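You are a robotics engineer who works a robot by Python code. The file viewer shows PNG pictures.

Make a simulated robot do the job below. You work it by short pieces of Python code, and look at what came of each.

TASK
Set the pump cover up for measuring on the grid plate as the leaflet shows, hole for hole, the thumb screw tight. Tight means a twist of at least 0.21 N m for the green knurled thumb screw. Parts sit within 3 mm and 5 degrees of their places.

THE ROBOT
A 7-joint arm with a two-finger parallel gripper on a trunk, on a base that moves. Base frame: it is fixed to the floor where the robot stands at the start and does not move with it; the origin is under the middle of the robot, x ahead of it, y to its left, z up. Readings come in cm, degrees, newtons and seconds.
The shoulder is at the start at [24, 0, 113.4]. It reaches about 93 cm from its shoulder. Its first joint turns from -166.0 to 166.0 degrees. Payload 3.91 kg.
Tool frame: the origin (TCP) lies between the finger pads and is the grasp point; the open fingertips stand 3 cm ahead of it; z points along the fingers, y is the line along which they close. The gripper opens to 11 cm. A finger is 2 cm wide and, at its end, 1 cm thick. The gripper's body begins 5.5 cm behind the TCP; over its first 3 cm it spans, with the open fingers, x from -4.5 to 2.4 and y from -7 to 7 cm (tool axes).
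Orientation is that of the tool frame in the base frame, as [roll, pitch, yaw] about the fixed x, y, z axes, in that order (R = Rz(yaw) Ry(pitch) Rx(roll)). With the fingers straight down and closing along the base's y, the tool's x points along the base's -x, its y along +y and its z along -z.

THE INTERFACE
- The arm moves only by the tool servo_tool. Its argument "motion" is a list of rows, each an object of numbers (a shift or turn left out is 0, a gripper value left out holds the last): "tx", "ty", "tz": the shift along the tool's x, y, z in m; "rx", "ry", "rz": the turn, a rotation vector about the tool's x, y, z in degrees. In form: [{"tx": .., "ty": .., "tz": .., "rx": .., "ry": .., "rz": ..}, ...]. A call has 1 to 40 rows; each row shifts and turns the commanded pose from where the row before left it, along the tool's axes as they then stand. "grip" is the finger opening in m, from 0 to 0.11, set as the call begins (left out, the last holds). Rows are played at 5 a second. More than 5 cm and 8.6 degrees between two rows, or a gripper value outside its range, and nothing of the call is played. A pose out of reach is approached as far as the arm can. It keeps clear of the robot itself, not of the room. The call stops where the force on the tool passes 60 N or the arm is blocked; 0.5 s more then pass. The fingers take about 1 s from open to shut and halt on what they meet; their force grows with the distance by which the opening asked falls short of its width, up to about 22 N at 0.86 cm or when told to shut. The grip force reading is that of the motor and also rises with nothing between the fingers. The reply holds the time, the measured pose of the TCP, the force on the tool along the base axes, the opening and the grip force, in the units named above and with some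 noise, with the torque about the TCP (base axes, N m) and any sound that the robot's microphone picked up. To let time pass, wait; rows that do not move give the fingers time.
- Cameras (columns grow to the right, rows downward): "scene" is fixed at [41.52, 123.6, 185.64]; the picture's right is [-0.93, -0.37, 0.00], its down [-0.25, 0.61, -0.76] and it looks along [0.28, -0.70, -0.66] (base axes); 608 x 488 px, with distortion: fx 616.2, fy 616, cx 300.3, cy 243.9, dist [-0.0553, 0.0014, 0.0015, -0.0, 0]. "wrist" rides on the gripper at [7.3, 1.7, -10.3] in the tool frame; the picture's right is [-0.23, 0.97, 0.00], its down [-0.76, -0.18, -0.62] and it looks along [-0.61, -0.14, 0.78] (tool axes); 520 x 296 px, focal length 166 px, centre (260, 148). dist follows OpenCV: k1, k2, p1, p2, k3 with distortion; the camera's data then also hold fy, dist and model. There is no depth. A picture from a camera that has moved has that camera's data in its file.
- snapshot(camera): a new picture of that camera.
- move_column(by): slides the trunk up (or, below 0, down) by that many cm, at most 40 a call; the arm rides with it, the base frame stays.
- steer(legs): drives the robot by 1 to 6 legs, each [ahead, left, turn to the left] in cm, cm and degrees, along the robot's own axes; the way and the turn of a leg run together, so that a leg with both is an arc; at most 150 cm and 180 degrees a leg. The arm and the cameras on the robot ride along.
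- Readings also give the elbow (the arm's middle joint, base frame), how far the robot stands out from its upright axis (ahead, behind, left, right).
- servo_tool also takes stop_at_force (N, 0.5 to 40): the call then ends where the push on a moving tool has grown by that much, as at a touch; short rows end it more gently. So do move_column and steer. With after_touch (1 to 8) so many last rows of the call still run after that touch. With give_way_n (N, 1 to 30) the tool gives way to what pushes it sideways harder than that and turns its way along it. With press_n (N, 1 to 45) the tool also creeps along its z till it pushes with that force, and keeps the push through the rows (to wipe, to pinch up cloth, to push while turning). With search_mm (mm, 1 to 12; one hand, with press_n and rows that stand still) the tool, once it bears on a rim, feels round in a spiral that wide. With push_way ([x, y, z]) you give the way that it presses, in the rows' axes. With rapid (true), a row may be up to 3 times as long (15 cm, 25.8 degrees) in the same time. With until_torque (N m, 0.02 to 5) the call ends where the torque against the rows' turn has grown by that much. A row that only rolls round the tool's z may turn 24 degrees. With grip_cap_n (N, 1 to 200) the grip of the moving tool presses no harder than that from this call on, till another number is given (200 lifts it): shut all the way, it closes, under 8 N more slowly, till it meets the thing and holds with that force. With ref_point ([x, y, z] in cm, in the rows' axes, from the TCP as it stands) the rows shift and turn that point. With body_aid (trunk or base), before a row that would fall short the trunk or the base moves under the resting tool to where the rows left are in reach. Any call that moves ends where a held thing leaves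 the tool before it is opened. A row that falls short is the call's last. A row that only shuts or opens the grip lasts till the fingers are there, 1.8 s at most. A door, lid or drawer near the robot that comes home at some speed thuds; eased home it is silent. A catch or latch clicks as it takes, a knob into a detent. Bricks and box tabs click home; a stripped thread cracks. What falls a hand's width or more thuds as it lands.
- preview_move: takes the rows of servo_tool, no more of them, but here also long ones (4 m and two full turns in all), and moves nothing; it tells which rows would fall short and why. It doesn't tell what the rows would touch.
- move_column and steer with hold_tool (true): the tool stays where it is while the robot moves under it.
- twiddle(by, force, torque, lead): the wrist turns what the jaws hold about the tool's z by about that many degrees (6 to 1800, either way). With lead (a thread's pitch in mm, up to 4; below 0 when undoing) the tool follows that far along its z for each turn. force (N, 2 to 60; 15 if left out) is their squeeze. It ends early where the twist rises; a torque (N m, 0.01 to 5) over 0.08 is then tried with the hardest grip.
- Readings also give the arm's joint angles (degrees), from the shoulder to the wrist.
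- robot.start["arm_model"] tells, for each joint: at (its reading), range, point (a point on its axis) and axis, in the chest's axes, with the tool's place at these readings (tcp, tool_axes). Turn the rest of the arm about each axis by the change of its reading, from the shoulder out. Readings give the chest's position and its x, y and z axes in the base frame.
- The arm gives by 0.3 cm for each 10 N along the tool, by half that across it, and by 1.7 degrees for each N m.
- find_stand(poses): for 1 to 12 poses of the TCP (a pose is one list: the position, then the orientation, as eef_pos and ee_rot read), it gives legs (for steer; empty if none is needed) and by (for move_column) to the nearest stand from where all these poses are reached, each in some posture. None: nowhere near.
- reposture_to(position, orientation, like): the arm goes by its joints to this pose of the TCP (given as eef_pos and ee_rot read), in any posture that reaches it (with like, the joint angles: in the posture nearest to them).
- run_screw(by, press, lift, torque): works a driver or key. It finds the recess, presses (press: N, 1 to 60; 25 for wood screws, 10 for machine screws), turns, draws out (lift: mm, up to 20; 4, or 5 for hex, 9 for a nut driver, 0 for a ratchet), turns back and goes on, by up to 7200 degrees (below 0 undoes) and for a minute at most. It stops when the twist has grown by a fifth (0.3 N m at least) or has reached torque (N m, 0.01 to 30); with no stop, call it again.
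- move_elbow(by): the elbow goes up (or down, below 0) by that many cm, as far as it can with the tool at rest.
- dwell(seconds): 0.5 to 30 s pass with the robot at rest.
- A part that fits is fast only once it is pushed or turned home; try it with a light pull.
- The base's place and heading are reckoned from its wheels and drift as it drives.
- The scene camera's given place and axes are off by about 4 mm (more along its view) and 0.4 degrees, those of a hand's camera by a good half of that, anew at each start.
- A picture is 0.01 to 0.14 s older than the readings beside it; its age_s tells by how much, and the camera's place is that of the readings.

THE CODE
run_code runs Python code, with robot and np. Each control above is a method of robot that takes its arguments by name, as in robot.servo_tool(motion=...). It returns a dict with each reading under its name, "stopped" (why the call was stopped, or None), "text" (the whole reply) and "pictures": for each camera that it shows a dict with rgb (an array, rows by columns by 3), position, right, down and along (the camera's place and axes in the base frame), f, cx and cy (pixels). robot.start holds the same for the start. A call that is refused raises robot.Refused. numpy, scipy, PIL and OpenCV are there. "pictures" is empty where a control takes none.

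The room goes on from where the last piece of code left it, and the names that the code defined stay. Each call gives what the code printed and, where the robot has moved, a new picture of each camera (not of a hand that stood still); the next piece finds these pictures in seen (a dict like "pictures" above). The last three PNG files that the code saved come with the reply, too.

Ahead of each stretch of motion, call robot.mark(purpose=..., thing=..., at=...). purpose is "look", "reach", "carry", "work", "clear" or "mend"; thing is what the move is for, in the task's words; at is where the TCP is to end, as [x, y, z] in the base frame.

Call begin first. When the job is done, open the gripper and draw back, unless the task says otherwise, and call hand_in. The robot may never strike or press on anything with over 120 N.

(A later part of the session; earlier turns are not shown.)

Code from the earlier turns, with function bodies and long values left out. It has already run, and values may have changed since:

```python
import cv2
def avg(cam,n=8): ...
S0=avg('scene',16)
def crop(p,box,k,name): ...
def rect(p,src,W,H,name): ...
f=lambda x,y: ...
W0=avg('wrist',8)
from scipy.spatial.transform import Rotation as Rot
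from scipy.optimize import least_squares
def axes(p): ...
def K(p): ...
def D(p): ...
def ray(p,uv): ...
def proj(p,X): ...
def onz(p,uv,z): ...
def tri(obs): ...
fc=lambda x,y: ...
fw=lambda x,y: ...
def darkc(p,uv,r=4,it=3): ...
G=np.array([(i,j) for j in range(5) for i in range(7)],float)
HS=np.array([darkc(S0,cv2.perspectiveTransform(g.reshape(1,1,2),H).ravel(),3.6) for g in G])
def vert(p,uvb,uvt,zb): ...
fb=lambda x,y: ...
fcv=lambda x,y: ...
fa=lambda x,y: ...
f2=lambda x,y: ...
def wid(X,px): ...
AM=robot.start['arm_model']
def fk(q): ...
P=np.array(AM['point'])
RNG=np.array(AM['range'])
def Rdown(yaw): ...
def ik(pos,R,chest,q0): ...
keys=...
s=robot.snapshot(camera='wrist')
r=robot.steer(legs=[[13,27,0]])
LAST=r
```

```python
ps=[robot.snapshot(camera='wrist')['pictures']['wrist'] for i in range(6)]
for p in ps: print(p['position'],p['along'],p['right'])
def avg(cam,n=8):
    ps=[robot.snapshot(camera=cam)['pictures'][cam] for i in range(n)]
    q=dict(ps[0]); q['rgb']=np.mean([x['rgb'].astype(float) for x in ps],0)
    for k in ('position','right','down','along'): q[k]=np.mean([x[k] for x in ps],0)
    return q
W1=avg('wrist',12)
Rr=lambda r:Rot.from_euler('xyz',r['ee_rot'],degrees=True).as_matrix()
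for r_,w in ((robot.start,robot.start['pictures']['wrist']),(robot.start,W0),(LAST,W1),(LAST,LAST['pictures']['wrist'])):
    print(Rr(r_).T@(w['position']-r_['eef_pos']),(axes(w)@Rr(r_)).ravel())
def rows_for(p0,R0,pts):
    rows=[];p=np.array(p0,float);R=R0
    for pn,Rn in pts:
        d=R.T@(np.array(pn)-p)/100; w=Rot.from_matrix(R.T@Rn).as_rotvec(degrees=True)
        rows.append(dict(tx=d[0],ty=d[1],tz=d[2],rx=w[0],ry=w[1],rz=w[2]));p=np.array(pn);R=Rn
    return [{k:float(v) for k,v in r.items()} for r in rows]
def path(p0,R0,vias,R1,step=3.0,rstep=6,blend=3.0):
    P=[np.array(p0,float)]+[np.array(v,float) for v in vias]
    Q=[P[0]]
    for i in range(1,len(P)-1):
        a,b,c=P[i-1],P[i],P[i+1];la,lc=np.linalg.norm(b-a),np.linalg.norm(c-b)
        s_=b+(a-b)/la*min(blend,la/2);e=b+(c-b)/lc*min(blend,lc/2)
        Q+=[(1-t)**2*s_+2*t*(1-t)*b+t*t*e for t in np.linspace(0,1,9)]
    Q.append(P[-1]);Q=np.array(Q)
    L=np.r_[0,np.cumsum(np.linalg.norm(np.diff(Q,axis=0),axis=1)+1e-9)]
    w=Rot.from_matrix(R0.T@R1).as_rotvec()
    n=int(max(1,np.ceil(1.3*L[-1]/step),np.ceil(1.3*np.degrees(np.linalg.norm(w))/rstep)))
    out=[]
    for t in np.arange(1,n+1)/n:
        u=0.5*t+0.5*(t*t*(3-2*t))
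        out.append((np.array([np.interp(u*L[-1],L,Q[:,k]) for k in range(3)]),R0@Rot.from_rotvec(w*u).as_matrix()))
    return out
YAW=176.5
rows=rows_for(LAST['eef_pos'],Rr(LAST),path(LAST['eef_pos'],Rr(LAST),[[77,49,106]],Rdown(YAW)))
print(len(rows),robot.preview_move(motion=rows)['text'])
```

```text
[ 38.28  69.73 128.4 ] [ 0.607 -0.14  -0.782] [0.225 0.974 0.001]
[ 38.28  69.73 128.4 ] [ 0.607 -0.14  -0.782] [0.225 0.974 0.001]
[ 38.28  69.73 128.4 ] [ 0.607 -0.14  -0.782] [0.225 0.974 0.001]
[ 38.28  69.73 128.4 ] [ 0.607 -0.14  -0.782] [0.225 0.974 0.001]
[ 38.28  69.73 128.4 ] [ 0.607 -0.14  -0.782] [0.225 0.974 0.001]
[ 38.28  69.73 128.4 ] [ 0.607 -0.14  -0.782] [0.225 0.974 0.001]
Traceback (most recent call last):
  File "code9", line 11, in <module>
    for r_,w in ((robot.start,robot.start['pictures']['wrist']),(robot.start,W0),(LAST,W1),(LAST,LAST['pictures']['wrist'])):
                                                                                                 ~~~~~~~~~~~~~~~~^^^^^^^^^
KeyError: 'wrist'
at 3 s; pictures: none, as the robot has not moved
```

```python
for r_,w in ((robot.start,W0),(LAST,W1)):
    print(Rr(r_).T@(w['position']-r_['eef_pos']),(axes(w)@Rr(r_)).ravel())
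def rows_for(p0,R0,pts):
    rows=[];p=np.array(p0,float);R=R0
    for pn,Rn in pts:
        d=R.T@(np.array(pn)-p)/100; w=Rot.from_matrix(R.T@Rn).as_rotvec(degrees=True)
        rows.append(dict(tx=d[0],ty=d[1],tz=d[2],rx=w[0],ry=w[1],rz=w[2]));p=np.array(pn);R=Rn
    return [{k:float(v) for k,v in r.items()} for r in rows]
def path(p0,R0,vias,R1,step=3.0,rstep=6,blend=3.0):
    P=[np.array(p0,float)]+[np.array(v,float) for v in vias]
    Q=[P[0]]
    for i in range(1,len(P)-1):
        a,b,c=P[i-1],P[i],P[i+1];la,lc=np.linalg.norm(b-a),np.linalg.norm(c-b)
        s_=b+(a-b)/la*min(blend,la/2);e=b+(c-b)/lc*min(blend,lc/2)
        Q+=[(1-t)**2*s_+2*t*(1-t)*b+t*t*e for t in np.linspace(0,1,9)]
    Q.append(P[-1]);Q=np.array(Q)
    L=np.r_[0,np.cumsum(np.linalg.norm(np.diff(Q,axis=0),axis=1)+1e-9)]
    w=Rot.from_matrix(R0.T@R1).as_rotvec()
    n=int(max(1,np.ceil(1.3*L[-1]/step),np.ceil(1.3*np.degrees(np.linalg.norm(w))/rstep)))
    out=[]
    for t in np.arange(1,n+1)/n:
        u=0.5*t+0.5*(t*t*(3-2*t))
        out.append((np.array([np.interp(u*L[-1],L,Q[:,k]) for k in range(3)]),R0@Rot.from_rotvec(w*u).as_matrix()))
    return out
YAW=176.5
rows=rows_for(LAST['eef_pos'],Rr(LAST),path(LAST['eef_pos'],Rr(LAST),[[77,49,106]],Rdown(YAW)))
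print(len(rows),robot.preview_move(motion=rows)['text'])
print(axes(W0)@np.array(AM['tool_axes']).T)
print([W0[k].tolist() for k in ('right','down','along')],[W1[k].tolist() for k in ('right','down','along')])
```

```text
[  7.537   1.785 -10.343] [-0.229  0.974 -0.002 -0.761 -0.18  -0.623 -0.607 -0.141  0.782]
[  7.414   1.738 -10.233] [-0.228  0.974 -0.002 -0.762 -0.18  -0.623 -0.606 -0.14   0.783]
17 every row is in reach
[[-0.227  0.974 -0.   ]
 [-0.762 -0.178 -0.623]
 [-0.607 -0.141  0.782]]
[[0.2269, 0.9739, -0.0], [0.7618, -0.1775, 0.6231], [0.6068, -0.1413, -0.7822]] [[0.22509999999999997, 0.9743999999999998, 0.0007], [0.7622, -0.17649999999999996, 0.6227999999999999], [0.6070000000000001, -0.13959999999999997, -0.7823000000000001]]
at 3 s; pictures: scene, wrist
```

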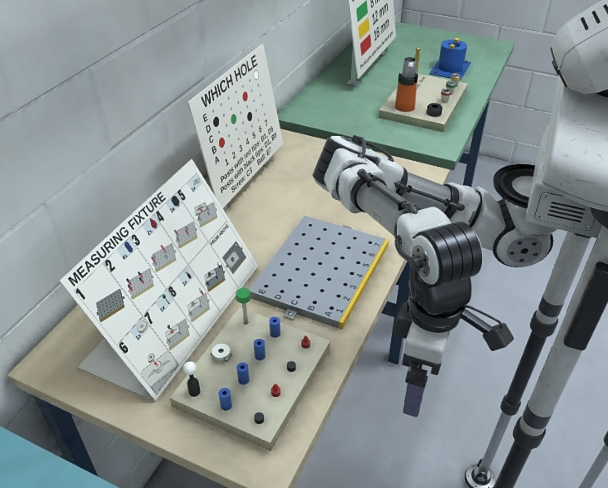

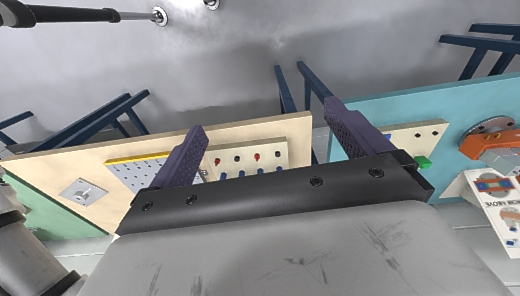

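```python
CP=np.array([7.3,1.7,-10.3])
CT=axes(dict(right=[-0.2268,0.9739,0],down=[-0.7618,-0.1774,-0.6231],along=[-0.6068,-0.1413,0.7822]))
def tcp_of(w):
    R=axes(w).T@CT
    return w['position']-R@CP,R
def now(): return tcp_of(robot.snapshot(camera='wrist')['pictures']['wrist'])
def eul(R): return Rot.from_matrix(R).as_euler('xyz',degrees=True)
def show(r):
    p,R=now()
    print('t',r['clock'],'stop',r['stopped'],'| tcp',p,eul(R).round(2),'| eef',r['eef_pos'],'F',r['wrist_force'],'T',r['wrist_torque'],'w',r['grip_width'],r['grip_force'],'q',r['joint angles'])
    ex={k:v for k,v in r.items() if k not in robot.start}
    if ex: print('   ',ex)
CMD=list(now())
def go(vias,R1=None,step=3.0,blend=3.0,hold=0,**kw):
    global CMD,LAST
    if R1 is None: R1=CMD[1]
    if np.ndim(vias)==1: vias=[vias]
    pts=path(CMD[0],CMD[1],vias,R1,step=step,blend=blend)
    rows=rows_for(CMD[0],CMD[1],pts)+[dict(tx=0.)]*hold
    r=robot.servo_tool(motion=rows,**kw);LAST=r
    CMD=[np.array(vias[-1],float),R1] if not r['stopped'] else list(now())
    show(r);return r
robot.mark(purpose='reach',thing='first blue post',at=[77,47.5,105])
r=go([77,47.5,105],Rdown(YAW),step=4,grip=0.045)
print(r['text'])
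W2=avg('wrist',12);S2=avg('scene',8)
crop(W2,(0,0,520,230),3,'a.png')
```

```text
t 6.0 stop None | tcp [ 77.261  47.461 104.935] [179.88  -0.01 176.75] | eef [77.17, 47.37, 104.87] F [0.1, 0.8, 0.1] T [-0.01, -0.01, 0.02] w 4.52 0.1 q [30.3, 99.2, -78.2, 110.8, 102.9, -97.4, 85.6]
    {"joints allow a turn about the tool's z of": [90.0, -260.0]}
clock: 6.0
eef_pos: [77.17, 47.37, 104.87]
ee_rot: [179.9, 0.0, 176.8]
wrist_force: [0.1, 0.8, 0.1]
wrist_torque: [-0.01, -0.01, 0.02]
grip_width: 4.52
grip_force: 0.1
joint angles: [30.3, 99.2, -78.2, 110.8, 102.9, -97.4, 85.6]
elbow: [69.03, 12.76, 119.68]
joints allow a turn about the tool's z of: [90.0, -260.0]
trunk travel left (down, up): [-64.9, 3.3]
robot x, y, heading: [13.12, 27.65, 0.1]
stands out: [69.1, 34.0, 34.0, 34.0]
chest position: [26.72, 27.43, 113.33]
chest axes: [[1.0, 0.0019, 0.0001], [-0.0019, 1.0, 0.0001], [-0.0001, -0.0001, 1.0]]
at 6 s; pictures: scene, wrist, a.png
```

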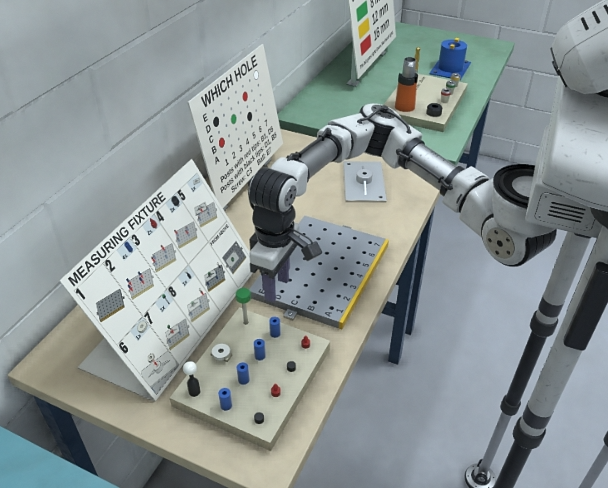

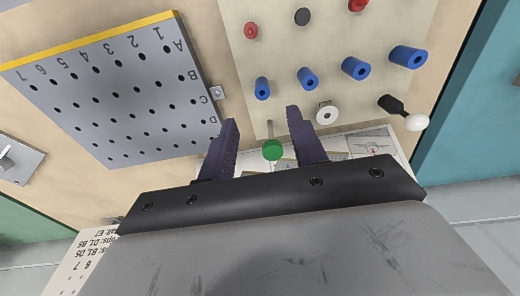

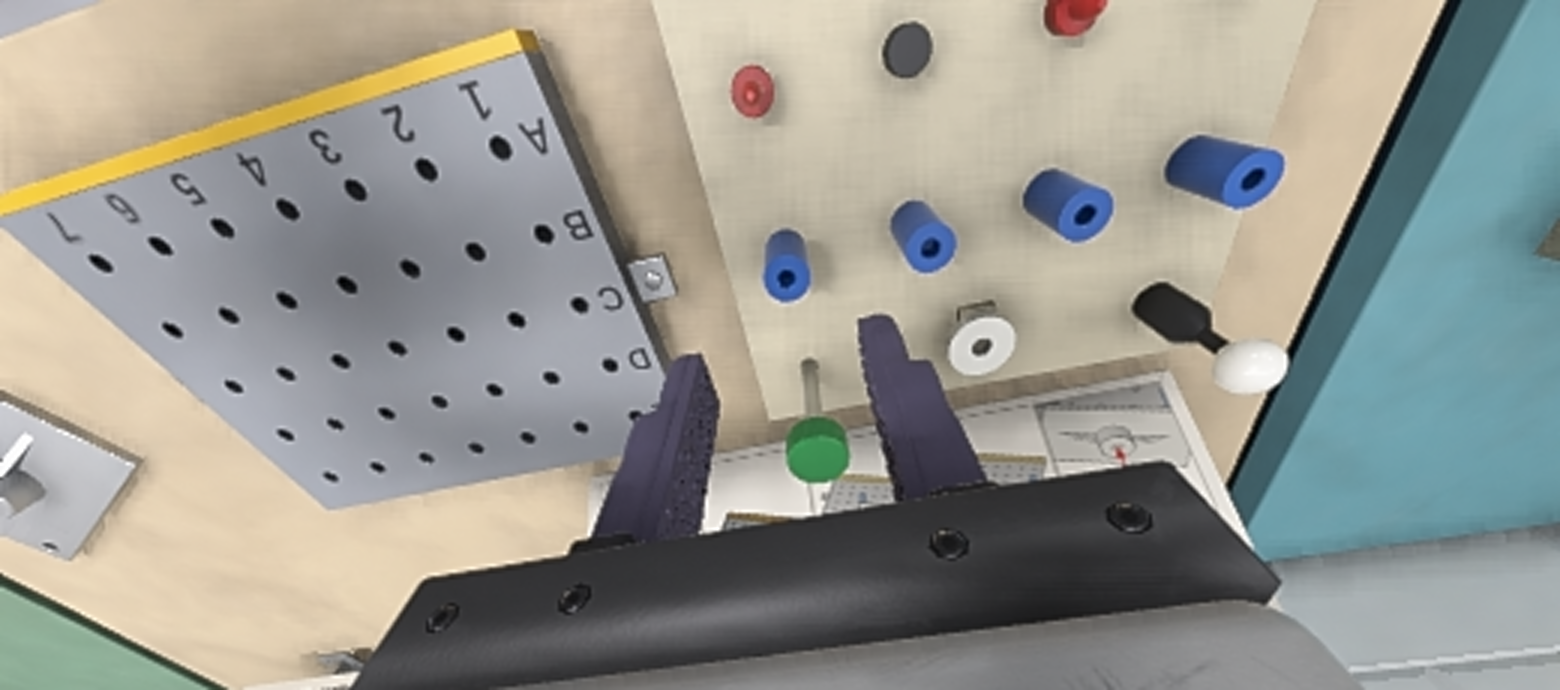

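```python
# plate frame: x along letters, y = -numbers, z up, origin A1 on top
GP=np.c_[G[:,1]*4,-G[:,0]*4,np.zeros(35)]
def hole(n): return np.array(['ABCDE'.index(n[0])*4.,-(int(n[1])-1)*4.,0])
def pnp(p,X,uv):
    ok,rv,tv=cv2.solvePnP(np.array(X,float),np.array(uv,float),K(p),D(p),flags=cv2.SOLVEPNP_SQPNP)
    rv,tv=cv2.solvePnPRefineLM(np.array(X,float),np.array(uv,float),K(p),D(p),rv,tv)
    R=cv2.Rodrigues(rv)[0];q=dict(p);q['position']=(-R.T@tv).ravel();q['right'],q['down'],q['along']=R
    q['err']=proj(q,X)-uv
    return q
def rel(p,q):
    R=axes(p).T@axes(q); return R,p['position']-R@q['position']
SP=pnp(S0,GP,HS);R,t=rel(S0,SP);print('scene',eul(R),t,SP['err'].std())
Hh=cv2.getPerspectiveTransform(np.float32([[0,0],[6,0],[6,4],[1,4]]),np.float32([fw(500,147),fw(101,263),fw(331,476),fw(581,427)]))
ok=[i for i in range(35) if i!=28]
HW=np.array([darkc(W2,cv2.perspectiveTransform(g.reshape(1,1,2),Hh).ravel(),6.5-0.5*g[1]) for g in G])
WP=pnp(W2,GP[ok],HW[ok]);R,t=rel(W2,WP);print('wrist',eul(R),t,WP['err'].std(),np.abs(WP['err']).max())
RB,tB=R,t
for n,a,b in [('p1',f2(447,157),fw(787,278)),('p2',f2(291,381),fw(930,247)),('p3',f2(123,621),fw(1085,214)),('p4',fc(323,963),fw(1253,178)),('w',fa(459,707),fw(982,346))]:
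    a=darkc(S0,a,3.5);b=darkc(W2,b,5.5)
    X,e=tri([(SP,a),(WP,b)]);print(n,X,RB@X+tB,np.ravel(e))
for n,a,b in [('ball',fa(146,880),fw(1251,366)),('scrbase',fa(709,428),fw(809,366)),('scrtop',fa(682,135),fw(817,457)),('k1',f2(613,596),fw(910,50)),('r1',f2(757,310),fw(751,94)),('traycorner',fa(652,272),fw(769,420))]:
    X,e=tri([(SP,a),(WP,b)]);print(n,X,RB@X+tB,np.ravel(e))
crop(W2,(185,60,345,190),8,'a.png')
crop(W0,(130,85,410,200),5,'b.png')
```

```text
scene [ 0.001  0.285 -3.206] [69.678 35.937 87.64 ] 0.04491855402949123
wrist [-0.185  0.28  -3.448] [69.843 35.771 87.949] 0.045692522661882604 0.11790485883375368
p1 [ 7.475 12.169  4.622] [78.06  47.481 92.496] [-0.014 -0.007 -0.007 -0.024]
p2 [ 7.584 18.716  4.683] [78.563 54.011 92.534] [-0.115 -0.064 -0.038 -0.198]
p3 [ 7.663 25.207  4.678] [79.031 60.485 92.508] [-0.051 -0.03  -0.009 -0.091]
p4 [ 7.74  31.702  4.723] [79.5   66.963 92.532] [-0.038 -0.023 -0.    -0.071]
w [14.603 21.835  2.225] [85.744 56.695 90.033] [-0.05  -0.045 -0.003 -0.08 ]
ball [14.76  31.654  8.039] [86.52  66.503 95.814] [ 0.016  0.017 -0.002  0.033]
scrbase [14.468 12.111  0.698] [85.016 46.992 88.537] [-0.11  -0.101 -0.016 -0.174]
scrtop [14.456 12.057  9.362] [85.045 46.964 97.201] [ 0.044  0.072 -0.014  0.119]
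k1 [ 0.567 18.837  1.913] [71.552 54.545 89.798] [-0.077 -0.012 -0.051 -0.136]
r1 [ 0.467 12.354  3.579] [71.07  48.085 91.486] [-0.001 -0.    -0.001 -0.001]
traycorner [17.688  8.824  0.89 ] [88.034 43.518 88.725] [-0.146 -0.188  0.009 -0.262]
at 6 s; pictures: a.png, b.png
```

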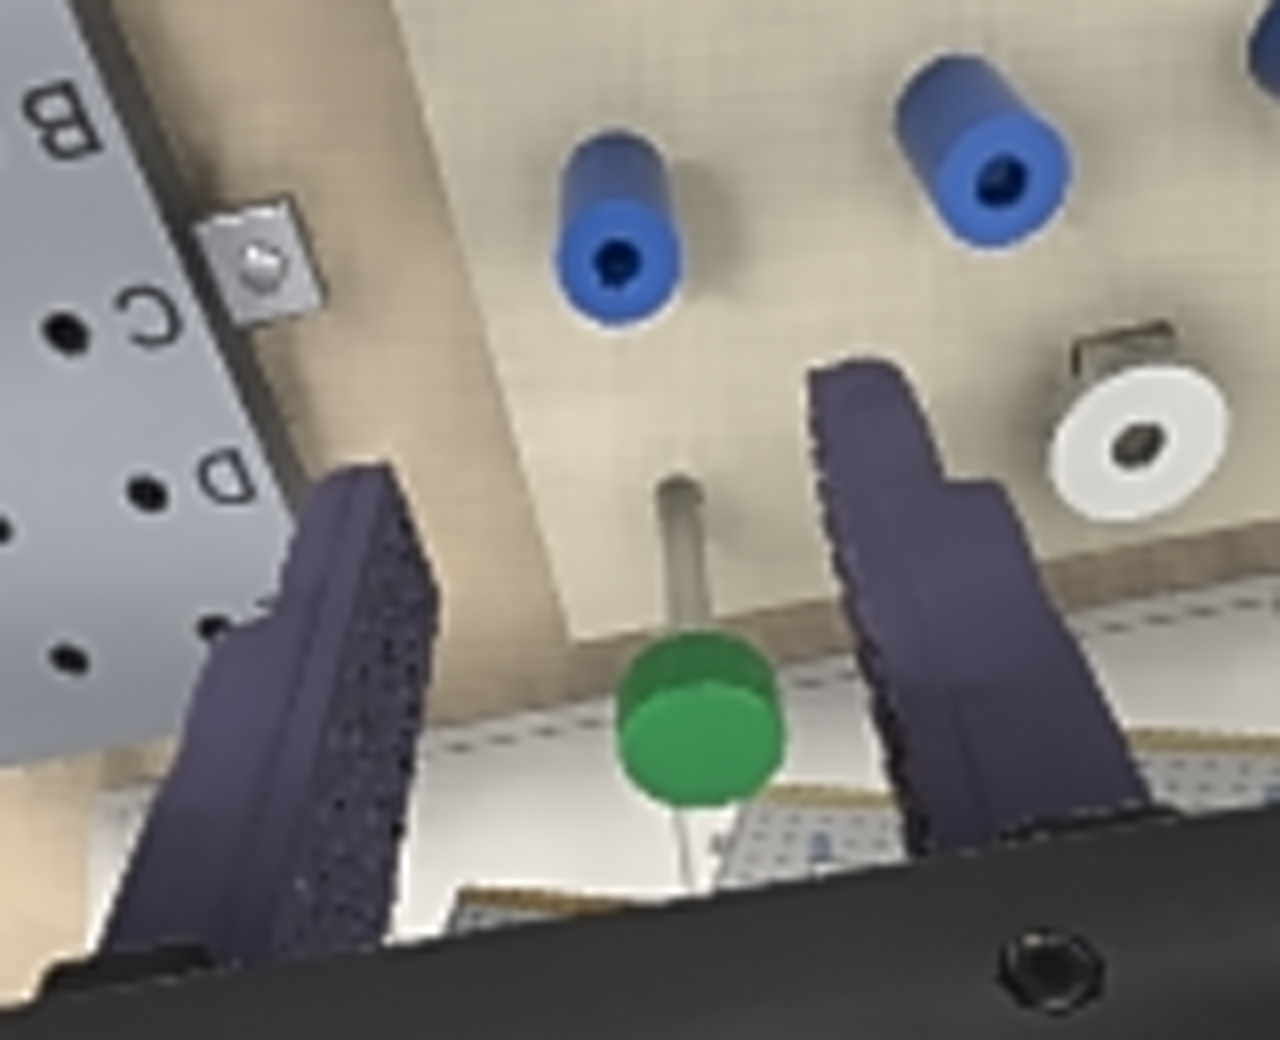

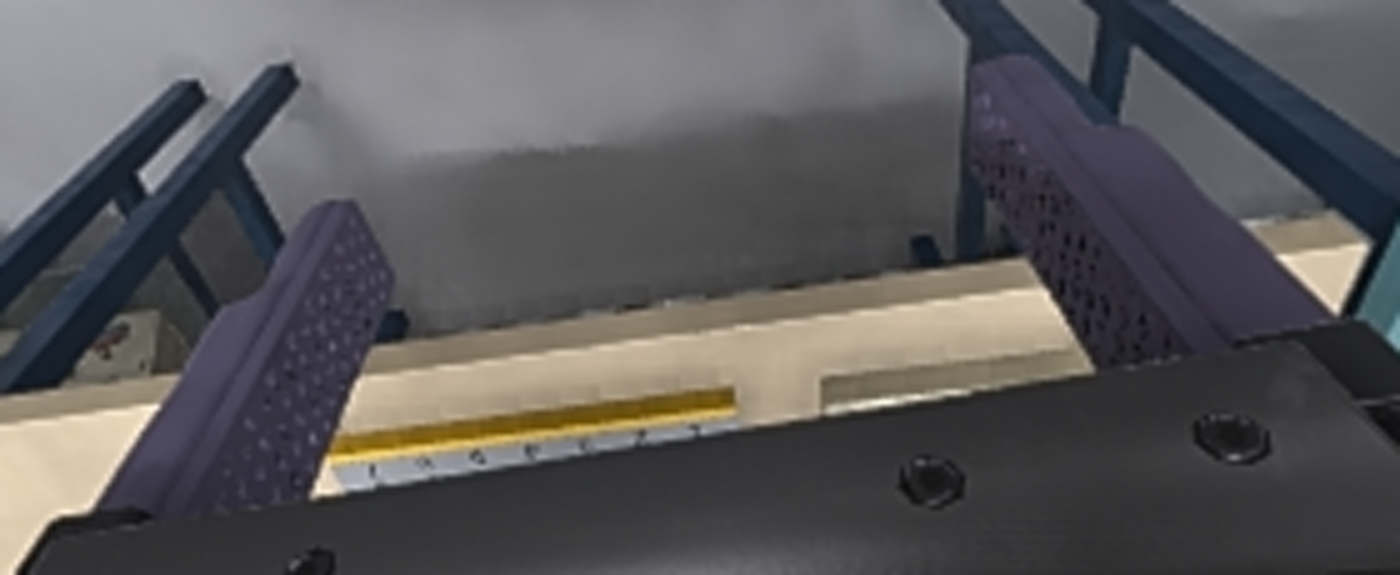

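```python
g2=lambda x,y:(185+(x+.5)/8-.5,60+(y+.5)/8-.5)
g0=lambda x,y:(130+(x+.5)/5-.5,85+(y+.5)/5-.5)
TC=dict(W2);TC['position']=CP;TC['right'],TC['down'],TC['along']=CT
fo=[(g2(388,464),1,-2.25),(g2(438,592),-1,-2.25),(g2(808,372),1,2.25),(g0(353,199),1,-5.5),(g0(396,277),-1,-5.5),(g0(973,65),1,5.5)]
for uv,sx,y in fo: print(np.array(uv),proj(TC,[sx,y,3])[0],onz(TC,uv,3)[0])
crop(S2,(245,235,305,345),10,'a.png')
p,R=now()
for sx in (-1,1):
  for sy in (-1,1):
    X=RB.T@(p+R@[sx,sy*2.25,3]-tB);print(sx,sy,(proj(SP,X)[0]-[245,235]+.5)*10)
```

```text
[233.062 117.562] [232.864 116.73 ] [ 0.917 -2.26   3.   ]
[239.312 133.562] [239.626 134.902] [-0.845 -2.233  3.   ]
[285.562 106.062] [283.036 105.964] [0.942 2.459 3.   ]
[200.2 124.4] [199.232 123.947] [ 0.936 -5.435  3.   ]
[208.8 140. ] [208.286 141.08 ] [-0.889 -5.396  3.   ]
[324.2  97.6] [322.17   97.566] [0.959 5.663 3.   ]
-1 -1 [328.448 448.329]
-1 1 [222.448 597.374]
1 -1 [420.677 478.731]
1 1 [316.522 629.405]
at 6 s; pictures: a.png
```

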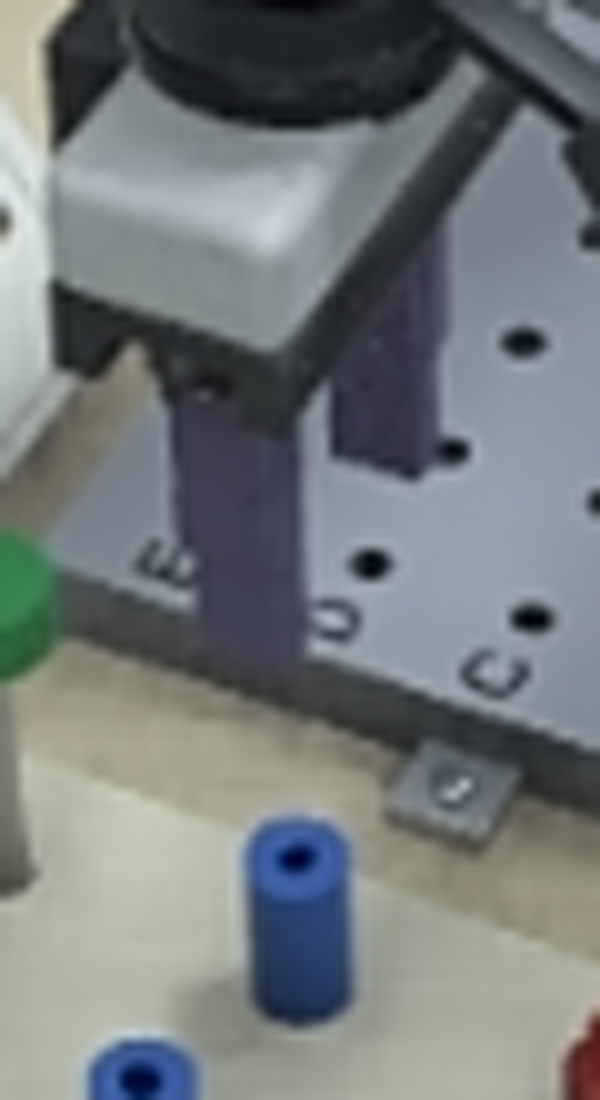

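```python
g3=lambda x,y:(245+(x+.5)/10-.5,235+(y+.5)/10-.5)
Rn=axes(WP).T@CT;pn=WP['position']-Rn@CP
for a,b in ((g3(418,480),g2(388,464)),(g3(331,452),g2(438,592))):
    X,e=tri([(SP,a),(WP,b)]);print(Rn.T@(X-pn),np.ravel(e))
Rz=lambda a:Rot.from_euler('z',a,degrees=True).as_matrix()
Fc=CT@(np.array([0.03,0.11,3])-CP)
RB=Rz(-3.45)
p,R=tcp_of(W2)
CT2=axes(WP)@RB.T@R; CP2=np.array([0,0,3])-CT2.T@Fc; print(CP2,Rot.from_matrix(CT.T@CT2).as_rotvec(degrees=True))
def toolP(wp):
    R=axes(wp).T@CT2;return wp['position']-R@CP2,R
tB=p-RB@toolP(WP)[0];print('tB',tB)
B=lambda X:RB@np.array(X,float)+tB
Pl=lambda X:RB.T@(np.array(X,float)-tB)
def camP(w):
    p,R=tcp_of(w);q=dict(w);q['position']=Pl(p+R@CP2);q['right'],q['down'],q['along']=CT2@R.T@RB;return q
USED=set();VIEWS=[]
def disc(p,X,rad,out=1.7,sgn=1,it=3,ch=None):
    # centroid of a dark disc on a level plane, found in a rectified patch
    g=(p['rgb'].mean(2) if ch is None else p['rgb']@np.array(ch,float)).astype(np.float32)*sgn;X=np.array(X,float).copy()
    a=np.linspace(-1,1,41)*rad*out;xs,ys=np.meshgrid(a,a);d=np.hypot(xs,ys)
    for _ in range(it):
        uv=proj(p,np.c_[X[0]+xs.ravel(),X[1]+ys.ravel(),np.full(xs.size,X[2])]).astype(np.float32)
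        if uv.min()<0 or uv[:,0].max()>g.shape[1]-1 or uv[:,1].max()>g.shape[0]-1: return None
        w=cv2.remap(g,uv[:,0].reshape(41,41),uv[:,1].reshape(41,41),cv2.INTER_LINEAR)
        ring=w[(d>rad*out*.88)&(d<=rad*out)];bg=np.median(ring);lo=np.percentile(w[d<rad*out],8)
        m=np.clip(((bg-w)/max(bg-lo,1)-.25)/.4,0,1)*(d<rad*out)
        if m.sum()==0: return None
        X[:2]+=[(m*xs).sum()/m.sum(),(m*ys).sum()/m.sum()]
    return X,np.sqrt(m.sum()/np.pi)*(a[1]-a[0]),bg-lo,ring.std()
def locate(w,verbose=True):
    q=camP(w)
    for it in range(2):
        Xs=[];uv=[];rs=[]
        for X in GP:
            if tuple(X) in USED or (X-q['position'])@q['along']<2: continue
            o=disc(q,X,0.42,out=2.2 if it==0 else 1.9)
            if o and o[2]>45 and o[3]<0.12*o[2] and 0.3<o[1]<0.55 and np.linalg.norm(o[0]-X)<(0.5 if it==0 else 0.12):
                Xs.append(X);uv.append(proj(q,o[0])[0]);rs.append(o[1])
        if len(Xs)<6: print('few holes',len(Xs));return camP(w)
        q=pnp(w,np.array(Xs),np.array(uv))
    pp,Rp=toolP(q);p,R=tcp_of(w)
    VIEWS.append((p,R,np.array(Xs),np.array(uv)))
    if verbose: print('holes',len(Xs),'r %.3f'%np.median(rs),'err %.3f'%q['err'].std(),'tool in plate',pp,eul(Rp).round(2),'vis-kin',pp-Pl(p),Rot.from_matrix(Rp@R.T@RB).as_rotvec(degrees=True).round(2))
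    return q
WP=locate(W2)
YAW=180-3.45;RD=Rdown(YAW)
POST=[np.array(x) for x in ([7.49,12.2,4.68],[7.58,18.71,4.68],[7.66,25.21,4.68],[7.74,31.70,4.68])]
CMD=list(now())
T=B([7.49,12.2,8.7]);robot.mark(purpose='reach',thing='first blue post',at=B([7.49,12.2,4.7]).tolist())
r=go(T,RD,step=2.5)
W3=avg('wrist',12);q=locate(W3)
for X in POST: print(disc(q,X,0.38,out=2,ch=[0,0,1]))
crop(W3,(0,0,520,230),3,'a.png')
```

```text
[ 0.91  -2.281  3.087] [-0.126 -0.094 -0.071 -0.341]
[-0.938 -2.274  3.123] [0.05  0.055 0.005 0.15 ]
[  7.335   1.548 -10.269] [ 0.184  0.28  -0.002]
tB [69.938 35.701 87.877]
holes 34 r 0.471 err 0.046 tool in plate [ 6.582 12.184 17.069] [ 179.87    0.01 -179.79] vis-kin [-0.02   0.005  0.011] [ 0.01 -0.02  0.01]
t 7.4 stop None | tcp [77.86  47.547 96.645] [179.91   0.06 176.37] | eef [77.93, 47.48, 96.63] F [-0.4, -0.2, 0.0] T [0.01, -0.02, 0.0] w 4.52 0.0 q [30.4, 93.8, -87.0, 112.2, 94.6, -91.2, 85.7]
    {"joints allow a turn about the tool's z of": [90.0, -250.0]}
holes 30 r 0.475 err 0.050 tool in plate [ 7.357 12.327  8.706] [179.98   0.08 179.77] vis-kin [ 0.162  0.025 -0.062] [-0.08 -0.02 -0.05]
(array([ 7.432, 12.172,  4.68 ]), np.float64(0.4028699207305912), np.float32(88.041595), np.float32(6.304456))
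(array([ 7.539, 18.679,  4.68 ]), np.float64(0.4101375961303715), np.float32(108.1559), np.float32(6.5545697))
(array([ 7.637, 25.172,  4.68 ]), np.float64(0.4186893501281742), np.float32(124.47519), np.float32(1.2308363))
(array([ 7.729, 31.665,  4.68 ]), np.float64(0.4065828876495365), np.float32(127.57219), np.float32(1.1407728))
at 7 s; pictures: scene, wrist, a.png
```

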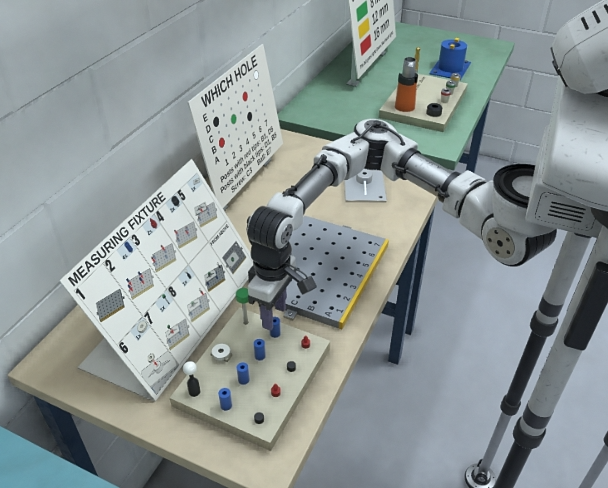

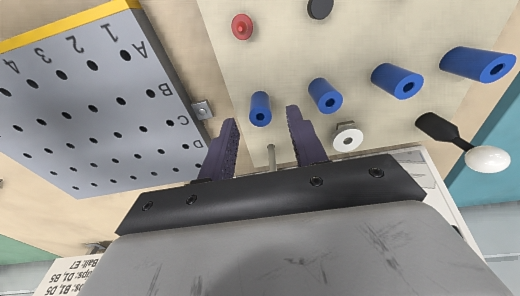

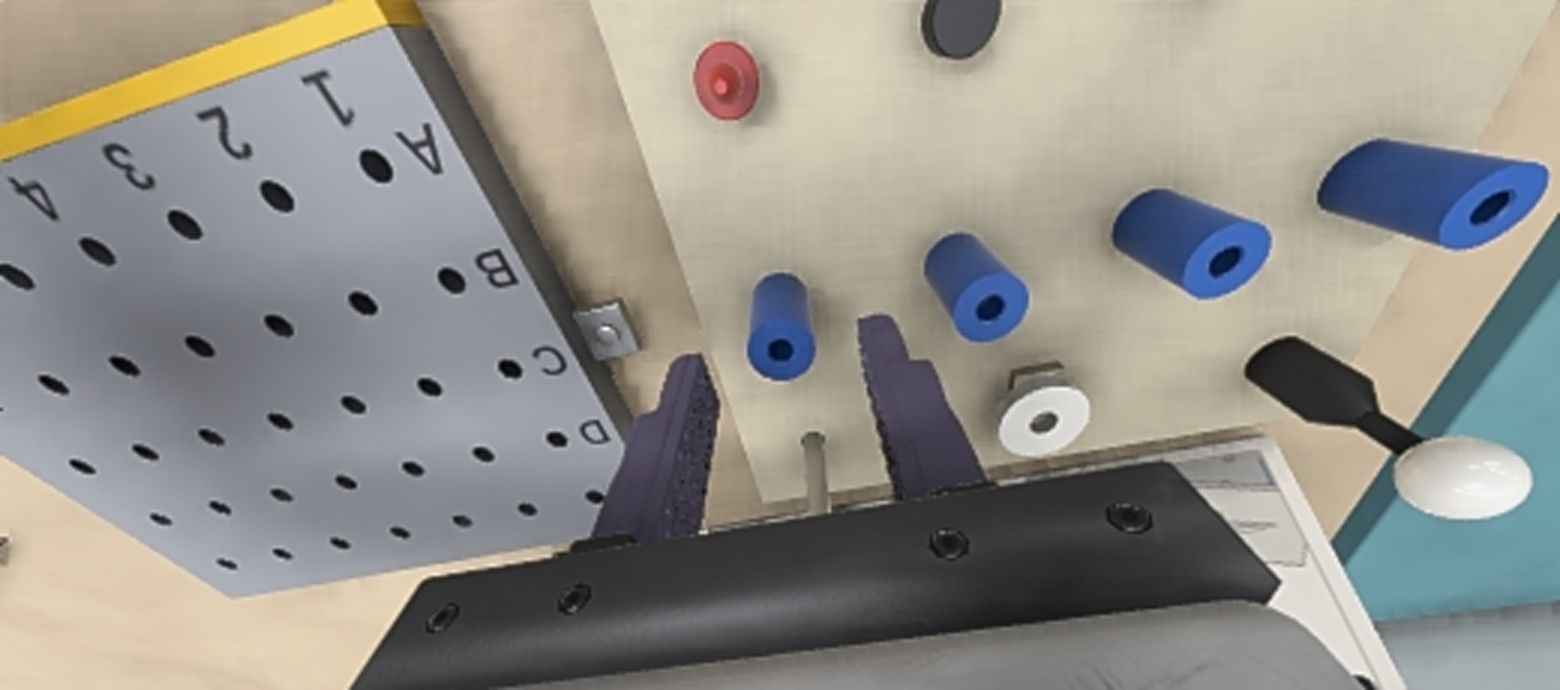

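```python
Fc=CT@(np.array([-0.015,0.10,3.1])-CP);CP2=np.array([0,0,3])-CT2.T@Fc
def sync(n=8,name=None):
    global CMD,W,Q,TP
    W=avg('wrist',n);Q=locate(W);TP=toolP(Q);CMD=[B(TP[0]),RB@TP[1]]
    if name: crop(W,(185,50,345,180),7,name)
    return Q
sync()
r=go(B([7.45,12.17,4.7]),RD,step=1.5)
sync(name='a.png');print(disc(Q,POST[0],0.38,out=2,ch=[0,0,1]))
```

```text
holes 30 r 0.475 err 0.051 tool in plate [ 7.403 12.317  8.606] [179.98   0.08 179.77] vis-kin [ 0.207  0.015 -0.162] [-0.07 -0.02 -0.05]
t 8.6 stop None | tcp [78.091 47.466 92.836] [179.92  -0.01 176.21] | eef [78.13, 47.28, 92.68] F [1.0, 0.3, 0.1] T [0.0, -0.02, -0.01] w 4.52 0.1 q [30.7, 90.6, -90.7, 112.5, 90.3, -89.0, 85.6]
    {"joints allow a turn about the tool's z of": [90.0, -250.0]}
holes 24 r 0.482 err 0.051 tool in plate [ 7.496 12.1    4.746] [179.98   0.14 179.77] vis-kin [ 0.065 -0.135 -0.213] [-0.06 -0.15  0.1 ]
(array([ 7.457, 12.21 ,  4.68 ]), np.float64(0.39791701507568394), np.float32(72.46678), np.float32(28.062054))
at 9 s; pictures: scene, wrist, a.png
```

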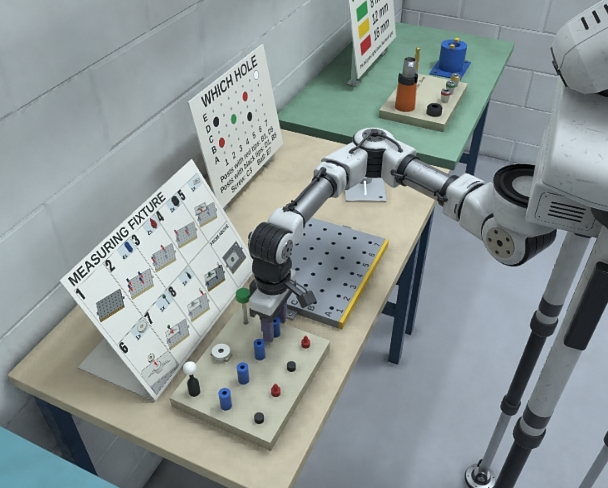

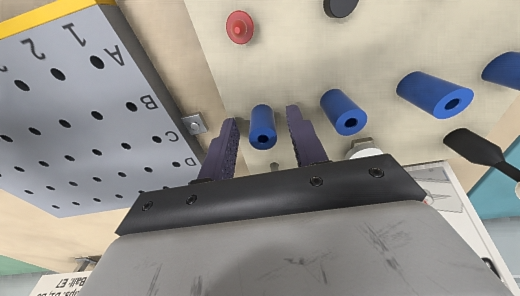

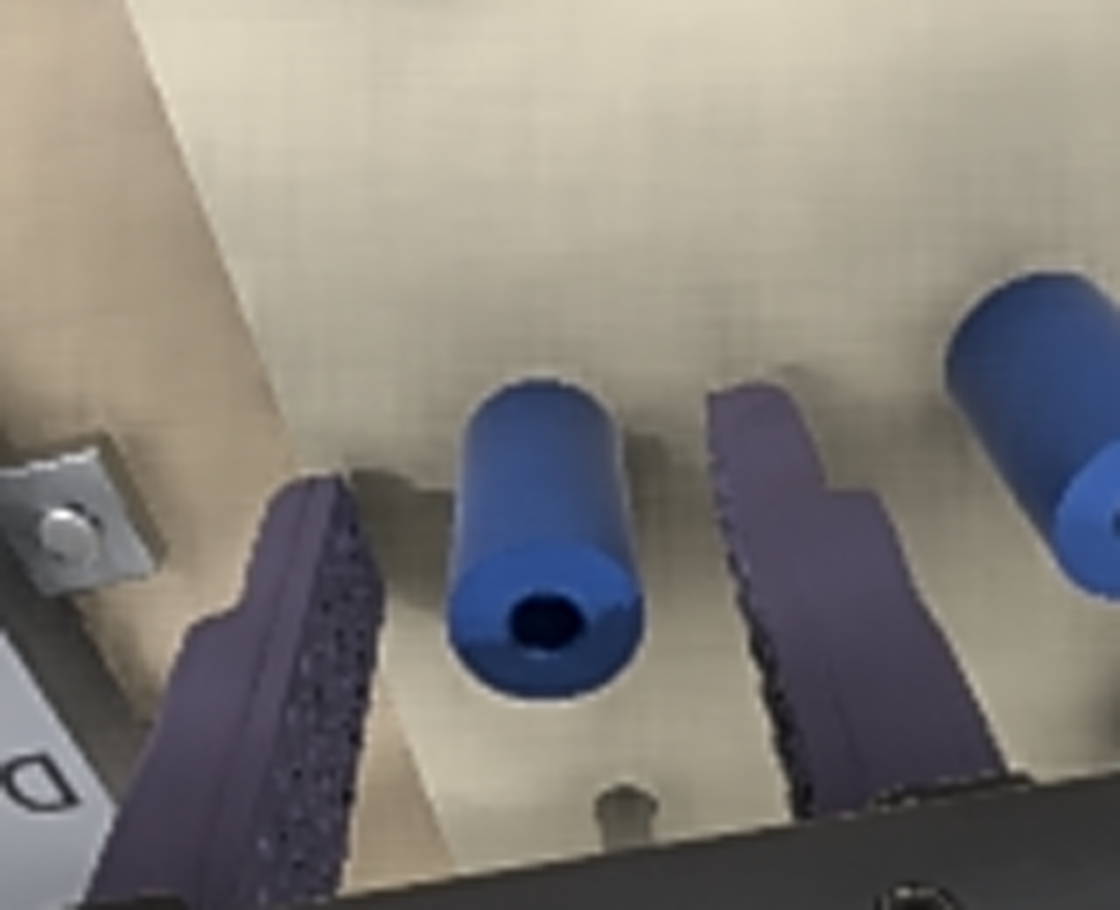

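```python
r=go(B([7.46,12.19,4.72]),RD,hold=4,grip=0.0)
sync(name='a.png');print(disc(Q,POST[0],0.38,out=2,ch=[0,0,1]))
```

```text
t 9.7 stop None | tcp [77.991 47.335 92.815] [-179.97   -0.28  176.74] | eef [78.09, 47.43, 92.65] F [0.4, 0.7, -0.8] T [0.0, 0.0, 0.02] w 2.16 22.1 q [30.4, 91.0, -91.2, 112.2, 90.7, -88.6, 85.1]
    {'mean force': [0.03, 0.36, 0.01], "joints allow a turn about the tool's z of": [90.0, -250.0]}
holes 24 r 0.481 err 0.044 tool in plate [ 7.448 12.169  4.705] [-179.85   -0.2  -179.8 ] vis-kin [ 0.109  0.071 -0.233] [-0.12 -0.08  0.02]
(array([ 7.499, 12.237,  4.68 ]), np.float64(0.4348668270111088), np.float32(47.47197), np.float32(28.267956))
at 10 s; pictures: scene, wrist, a.png
```

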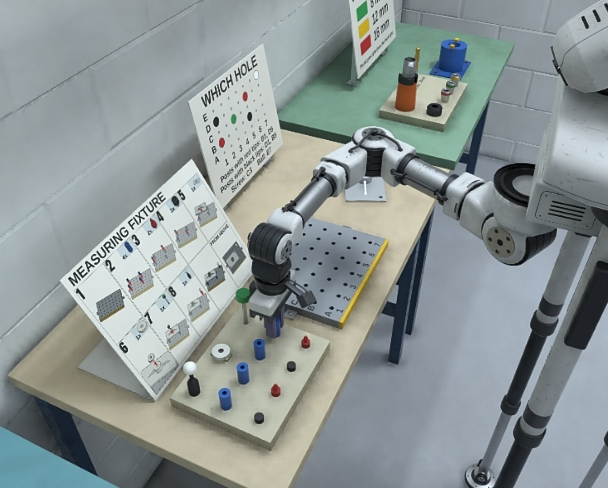

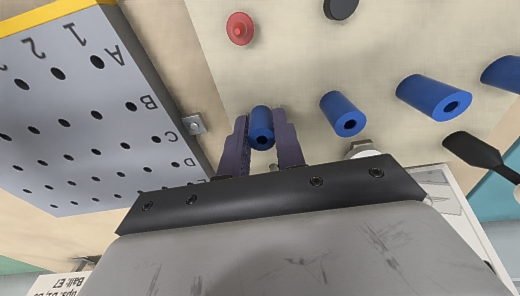

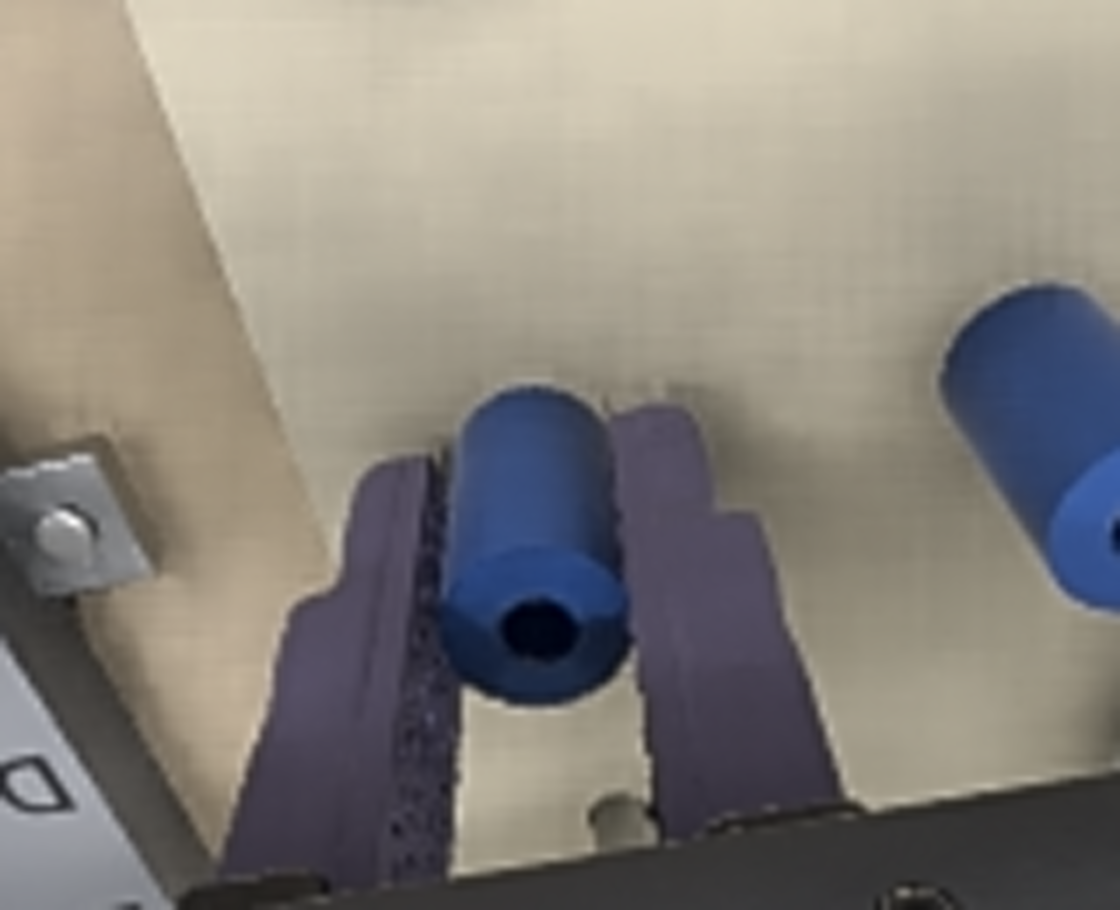

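```python
def sync(n=8,name=None,g=0.4):
    global CMD,W,Q,TP
    W=avg('wrist',n);Q=locate(W);TP=toolP(Q)
    w=Rot.from_matrix(CMD[1].T@RB@TP[1]).as_rotvec()
    CMD=[B(TP[0]),CMD[1]@Rot.from_rotvec(g*w).as_matrix()]
    if name: crop(W,(185,50,345,180),7,name)
    return Q
def scrop(X,name='b.png',h=35,k=12,n=10):
    global S
    S=avg('scene',n);u,v=proj(SP,X)[0].astype(int);crop(S,(u-h,v-h,u+h,v+h),k,name)
    return lambda x,y:(u-h+(x+.5)/k-.5,v-h+(y+.5)/k-.5)
CMD[1]=RD
robot.mark(purpose='carry',thing='first blue post',at=B(hole('D5')+[0,0,4.03]).tolist())
r=go(B([7.46,12.19,8.2]),RD,step=1.0,stop_at_force=12)
sync(name='a.png');gs=scrop(TP[0]-[0,0,4])
```

```text
t 11.5 stop None | tcp [78.045 47.381 96.27 ] [179.97  -0.23 176.86] | eef [78.11, 47.45, 96.18] F [0.5, -0.1, -0.2] T [-0.01, -0.01, 0.0] w 2.16 22.2 q [30.4, 92.9, -87.3, 112.0, 94.0, -91.4, 85.0]
    {"joints allow a turn about the tool's z of": [90.0, -250.0]}
holes 31 r 0.479 err 0.050 tool in plate [ 7.474 12.187  8.162] [-179.89   -0.23 -179.82] vis-kin [ 0.084  0.04  -0.23 ] [-0.14 -0.   -0.13]
at 12 s; pictures: scene, wrist, a.png, b.png
```

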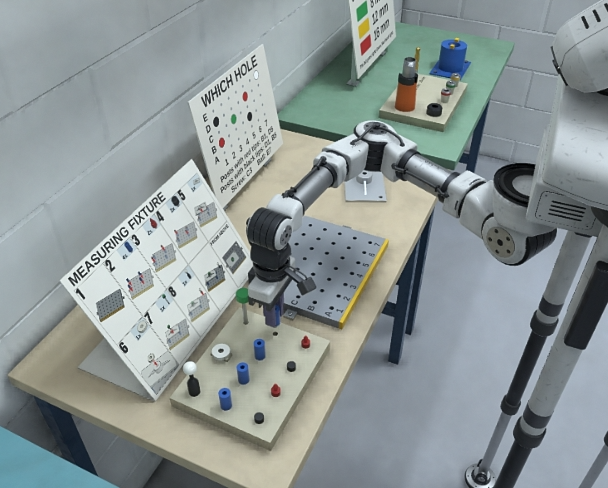

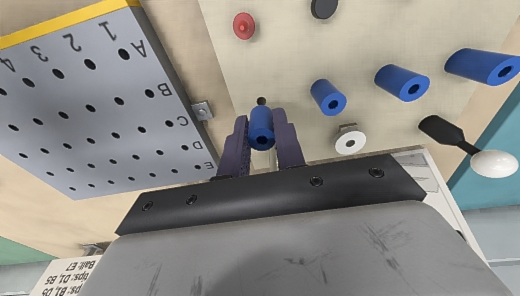

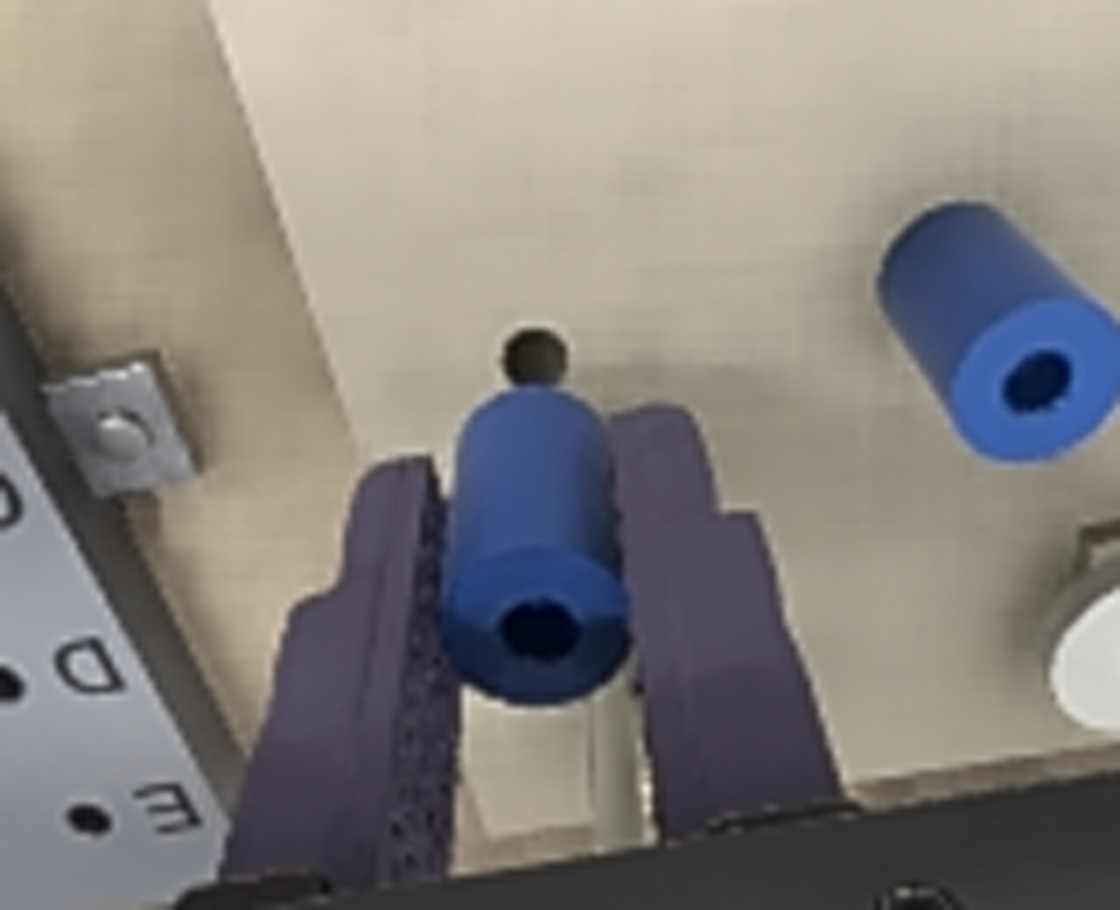

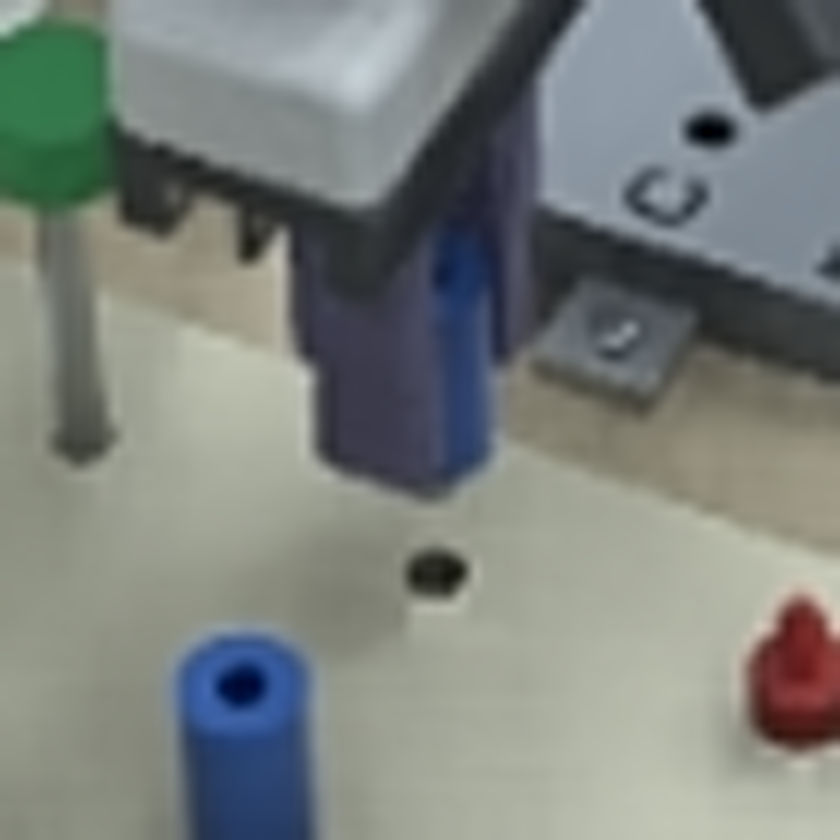

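```python
from scipy.ndimage import map_coordinates,gaussian_filter1d
def camT(w):
    q=dict(w);q['position']=CP2;q['right'],q['down'],q['along']=CT2;return q
def circ(p,X,rad,angs,span=0.3,fitr=False,ch=None,it=3):
    X=np.array(X,float).copy();a=np.radians(np.array(angs,float));n=np.c_[np.cos(a),np.sin(a)];s=np.linspace(-span,span,41)
    im=p['rgb'].astype(float)
    ims=[im[...,c] for c in range(3)] if ch is None else [im@np.array(ch,float)]
    for _ in range(it):
        P=X[:2]+n[:,None,:]*(rad+s)[None,:,None]
        uv=proj(p,np.c_[P.reshape(-1,2),np.full(P.size//2,X[2])])
        v=np.stack([map_coordinates(i,[uv[:,1],uv[:,0]],order=3,mode='nearest').reshape(len(a),-1) for i in ims],-1)
        g=np.linalg.norm(gaussian_filter1d(v,1.5,axis=1,order=1),axis=2)
        d=s[g.argmax(1)];wt=np.sqrt(g.max(1)/g.max())
        A=np.c_[n,np.ones(len(a))] if fitr else n
        o=least_squares(lambda c:wt*(A@c-d),np.zeros(A.shape[1]),loss='cauchy',f_scale=0.02)
        X[:2]+=o.x[:2]
        if fitr: rad+=o.x[2]
    return X,round(float(rad),3),round(float(np.median(np.abs(o.fun))),3)
print('tray hole',circ(Q,[7.47,12.19,0.68],0.48,range(60,300,10),fitr=True))
uvh=darkc(S,gs(436,573),4.5);print(tri([(SP,uvh),(Q,proj(Q,circ(Q,[7.47,12.19,0.68],0.48,range(60,300,10),fitr=True)[0])[0])]))
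for z in (2.5,3,3.5): print(z,proj(SP,[7.3,12.5,z])[0],gs(433,497))
print('top',circ(camT(W),[0,0,0.03],1.1,range(120,250,8)),circ(camT(W),[0,0,0.03],0.4,range(0,360,15),fitr=True,span=.2))
print('bottom',circ(camT(W),[0,0,4.03],1.1,range(-60,90,8)))
r=go([B([9,0,8.2]),B(hole('D5')+[0,1,7.6]),B(hole('D5')+[0,0,6.2])],RD,step=3.5)
USED.add(tuple(hole('D5')))
sync(name='a.png');print('bottom',circ(camT(W),[0,0,4.03],1.1,range(-60,90,8)));gs=scrop(TP[0]-[0,0,4])
```

```text
tray hole (array([ 7.464, 12.194,  0.68 ]), 0.525, 0.005)
(array([ 7.464, 12.194,  0.679]), [array([-0.003, -0.002]), array([-0.001, -0.006])])
2.5 [274.585 328.718] (np.float64(274.625), np.float64(326.9583333333333))
3 [274.506 327.084] (np.float64(274.625), np.float64(326.9583333333333))
3.5 [274.427 325.443] (np.float64(274.625), np.float64(326.9583333333333))
top (array([ 0.03 , -0.015,  0.03 ]), 1.1, 0.007) (array([0.005, 0.011, 0.03 ]), 0.429, 0.013)
bottom (array([-0.006, -0.009,  4.03 ]), 1.1, 0.01)
t 14.1 stop None | tcp [80.714 19.008 94.258] [-179.73   -0.08  176.73] | eef [80.75, 18.97, 94.18] F [0.0, -0.3, -1.0] T [0.04, 0.01, 0.0] w 2.16 21.8 q [67.9, 91.1, -88.6, 114.5, 91.4, -91.1, 49.8]
    {"joints allow a turn about the tool's z of": [120.0, -220.0]}
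holes 20 r 0.499 err 0.068 tool in plate [ 11.897 -16.008   6.123] [-179.51    0.06 -179.82] vis-kin [ 0.136  0.006 -0.258] [-0.22 -0.14 -0.  ]
bottom (array([-0.011, -0.009,  4.03 ]), 1.1, 0.009)
at 14 s; pictures: scene, wrist, a.png, b.png
```

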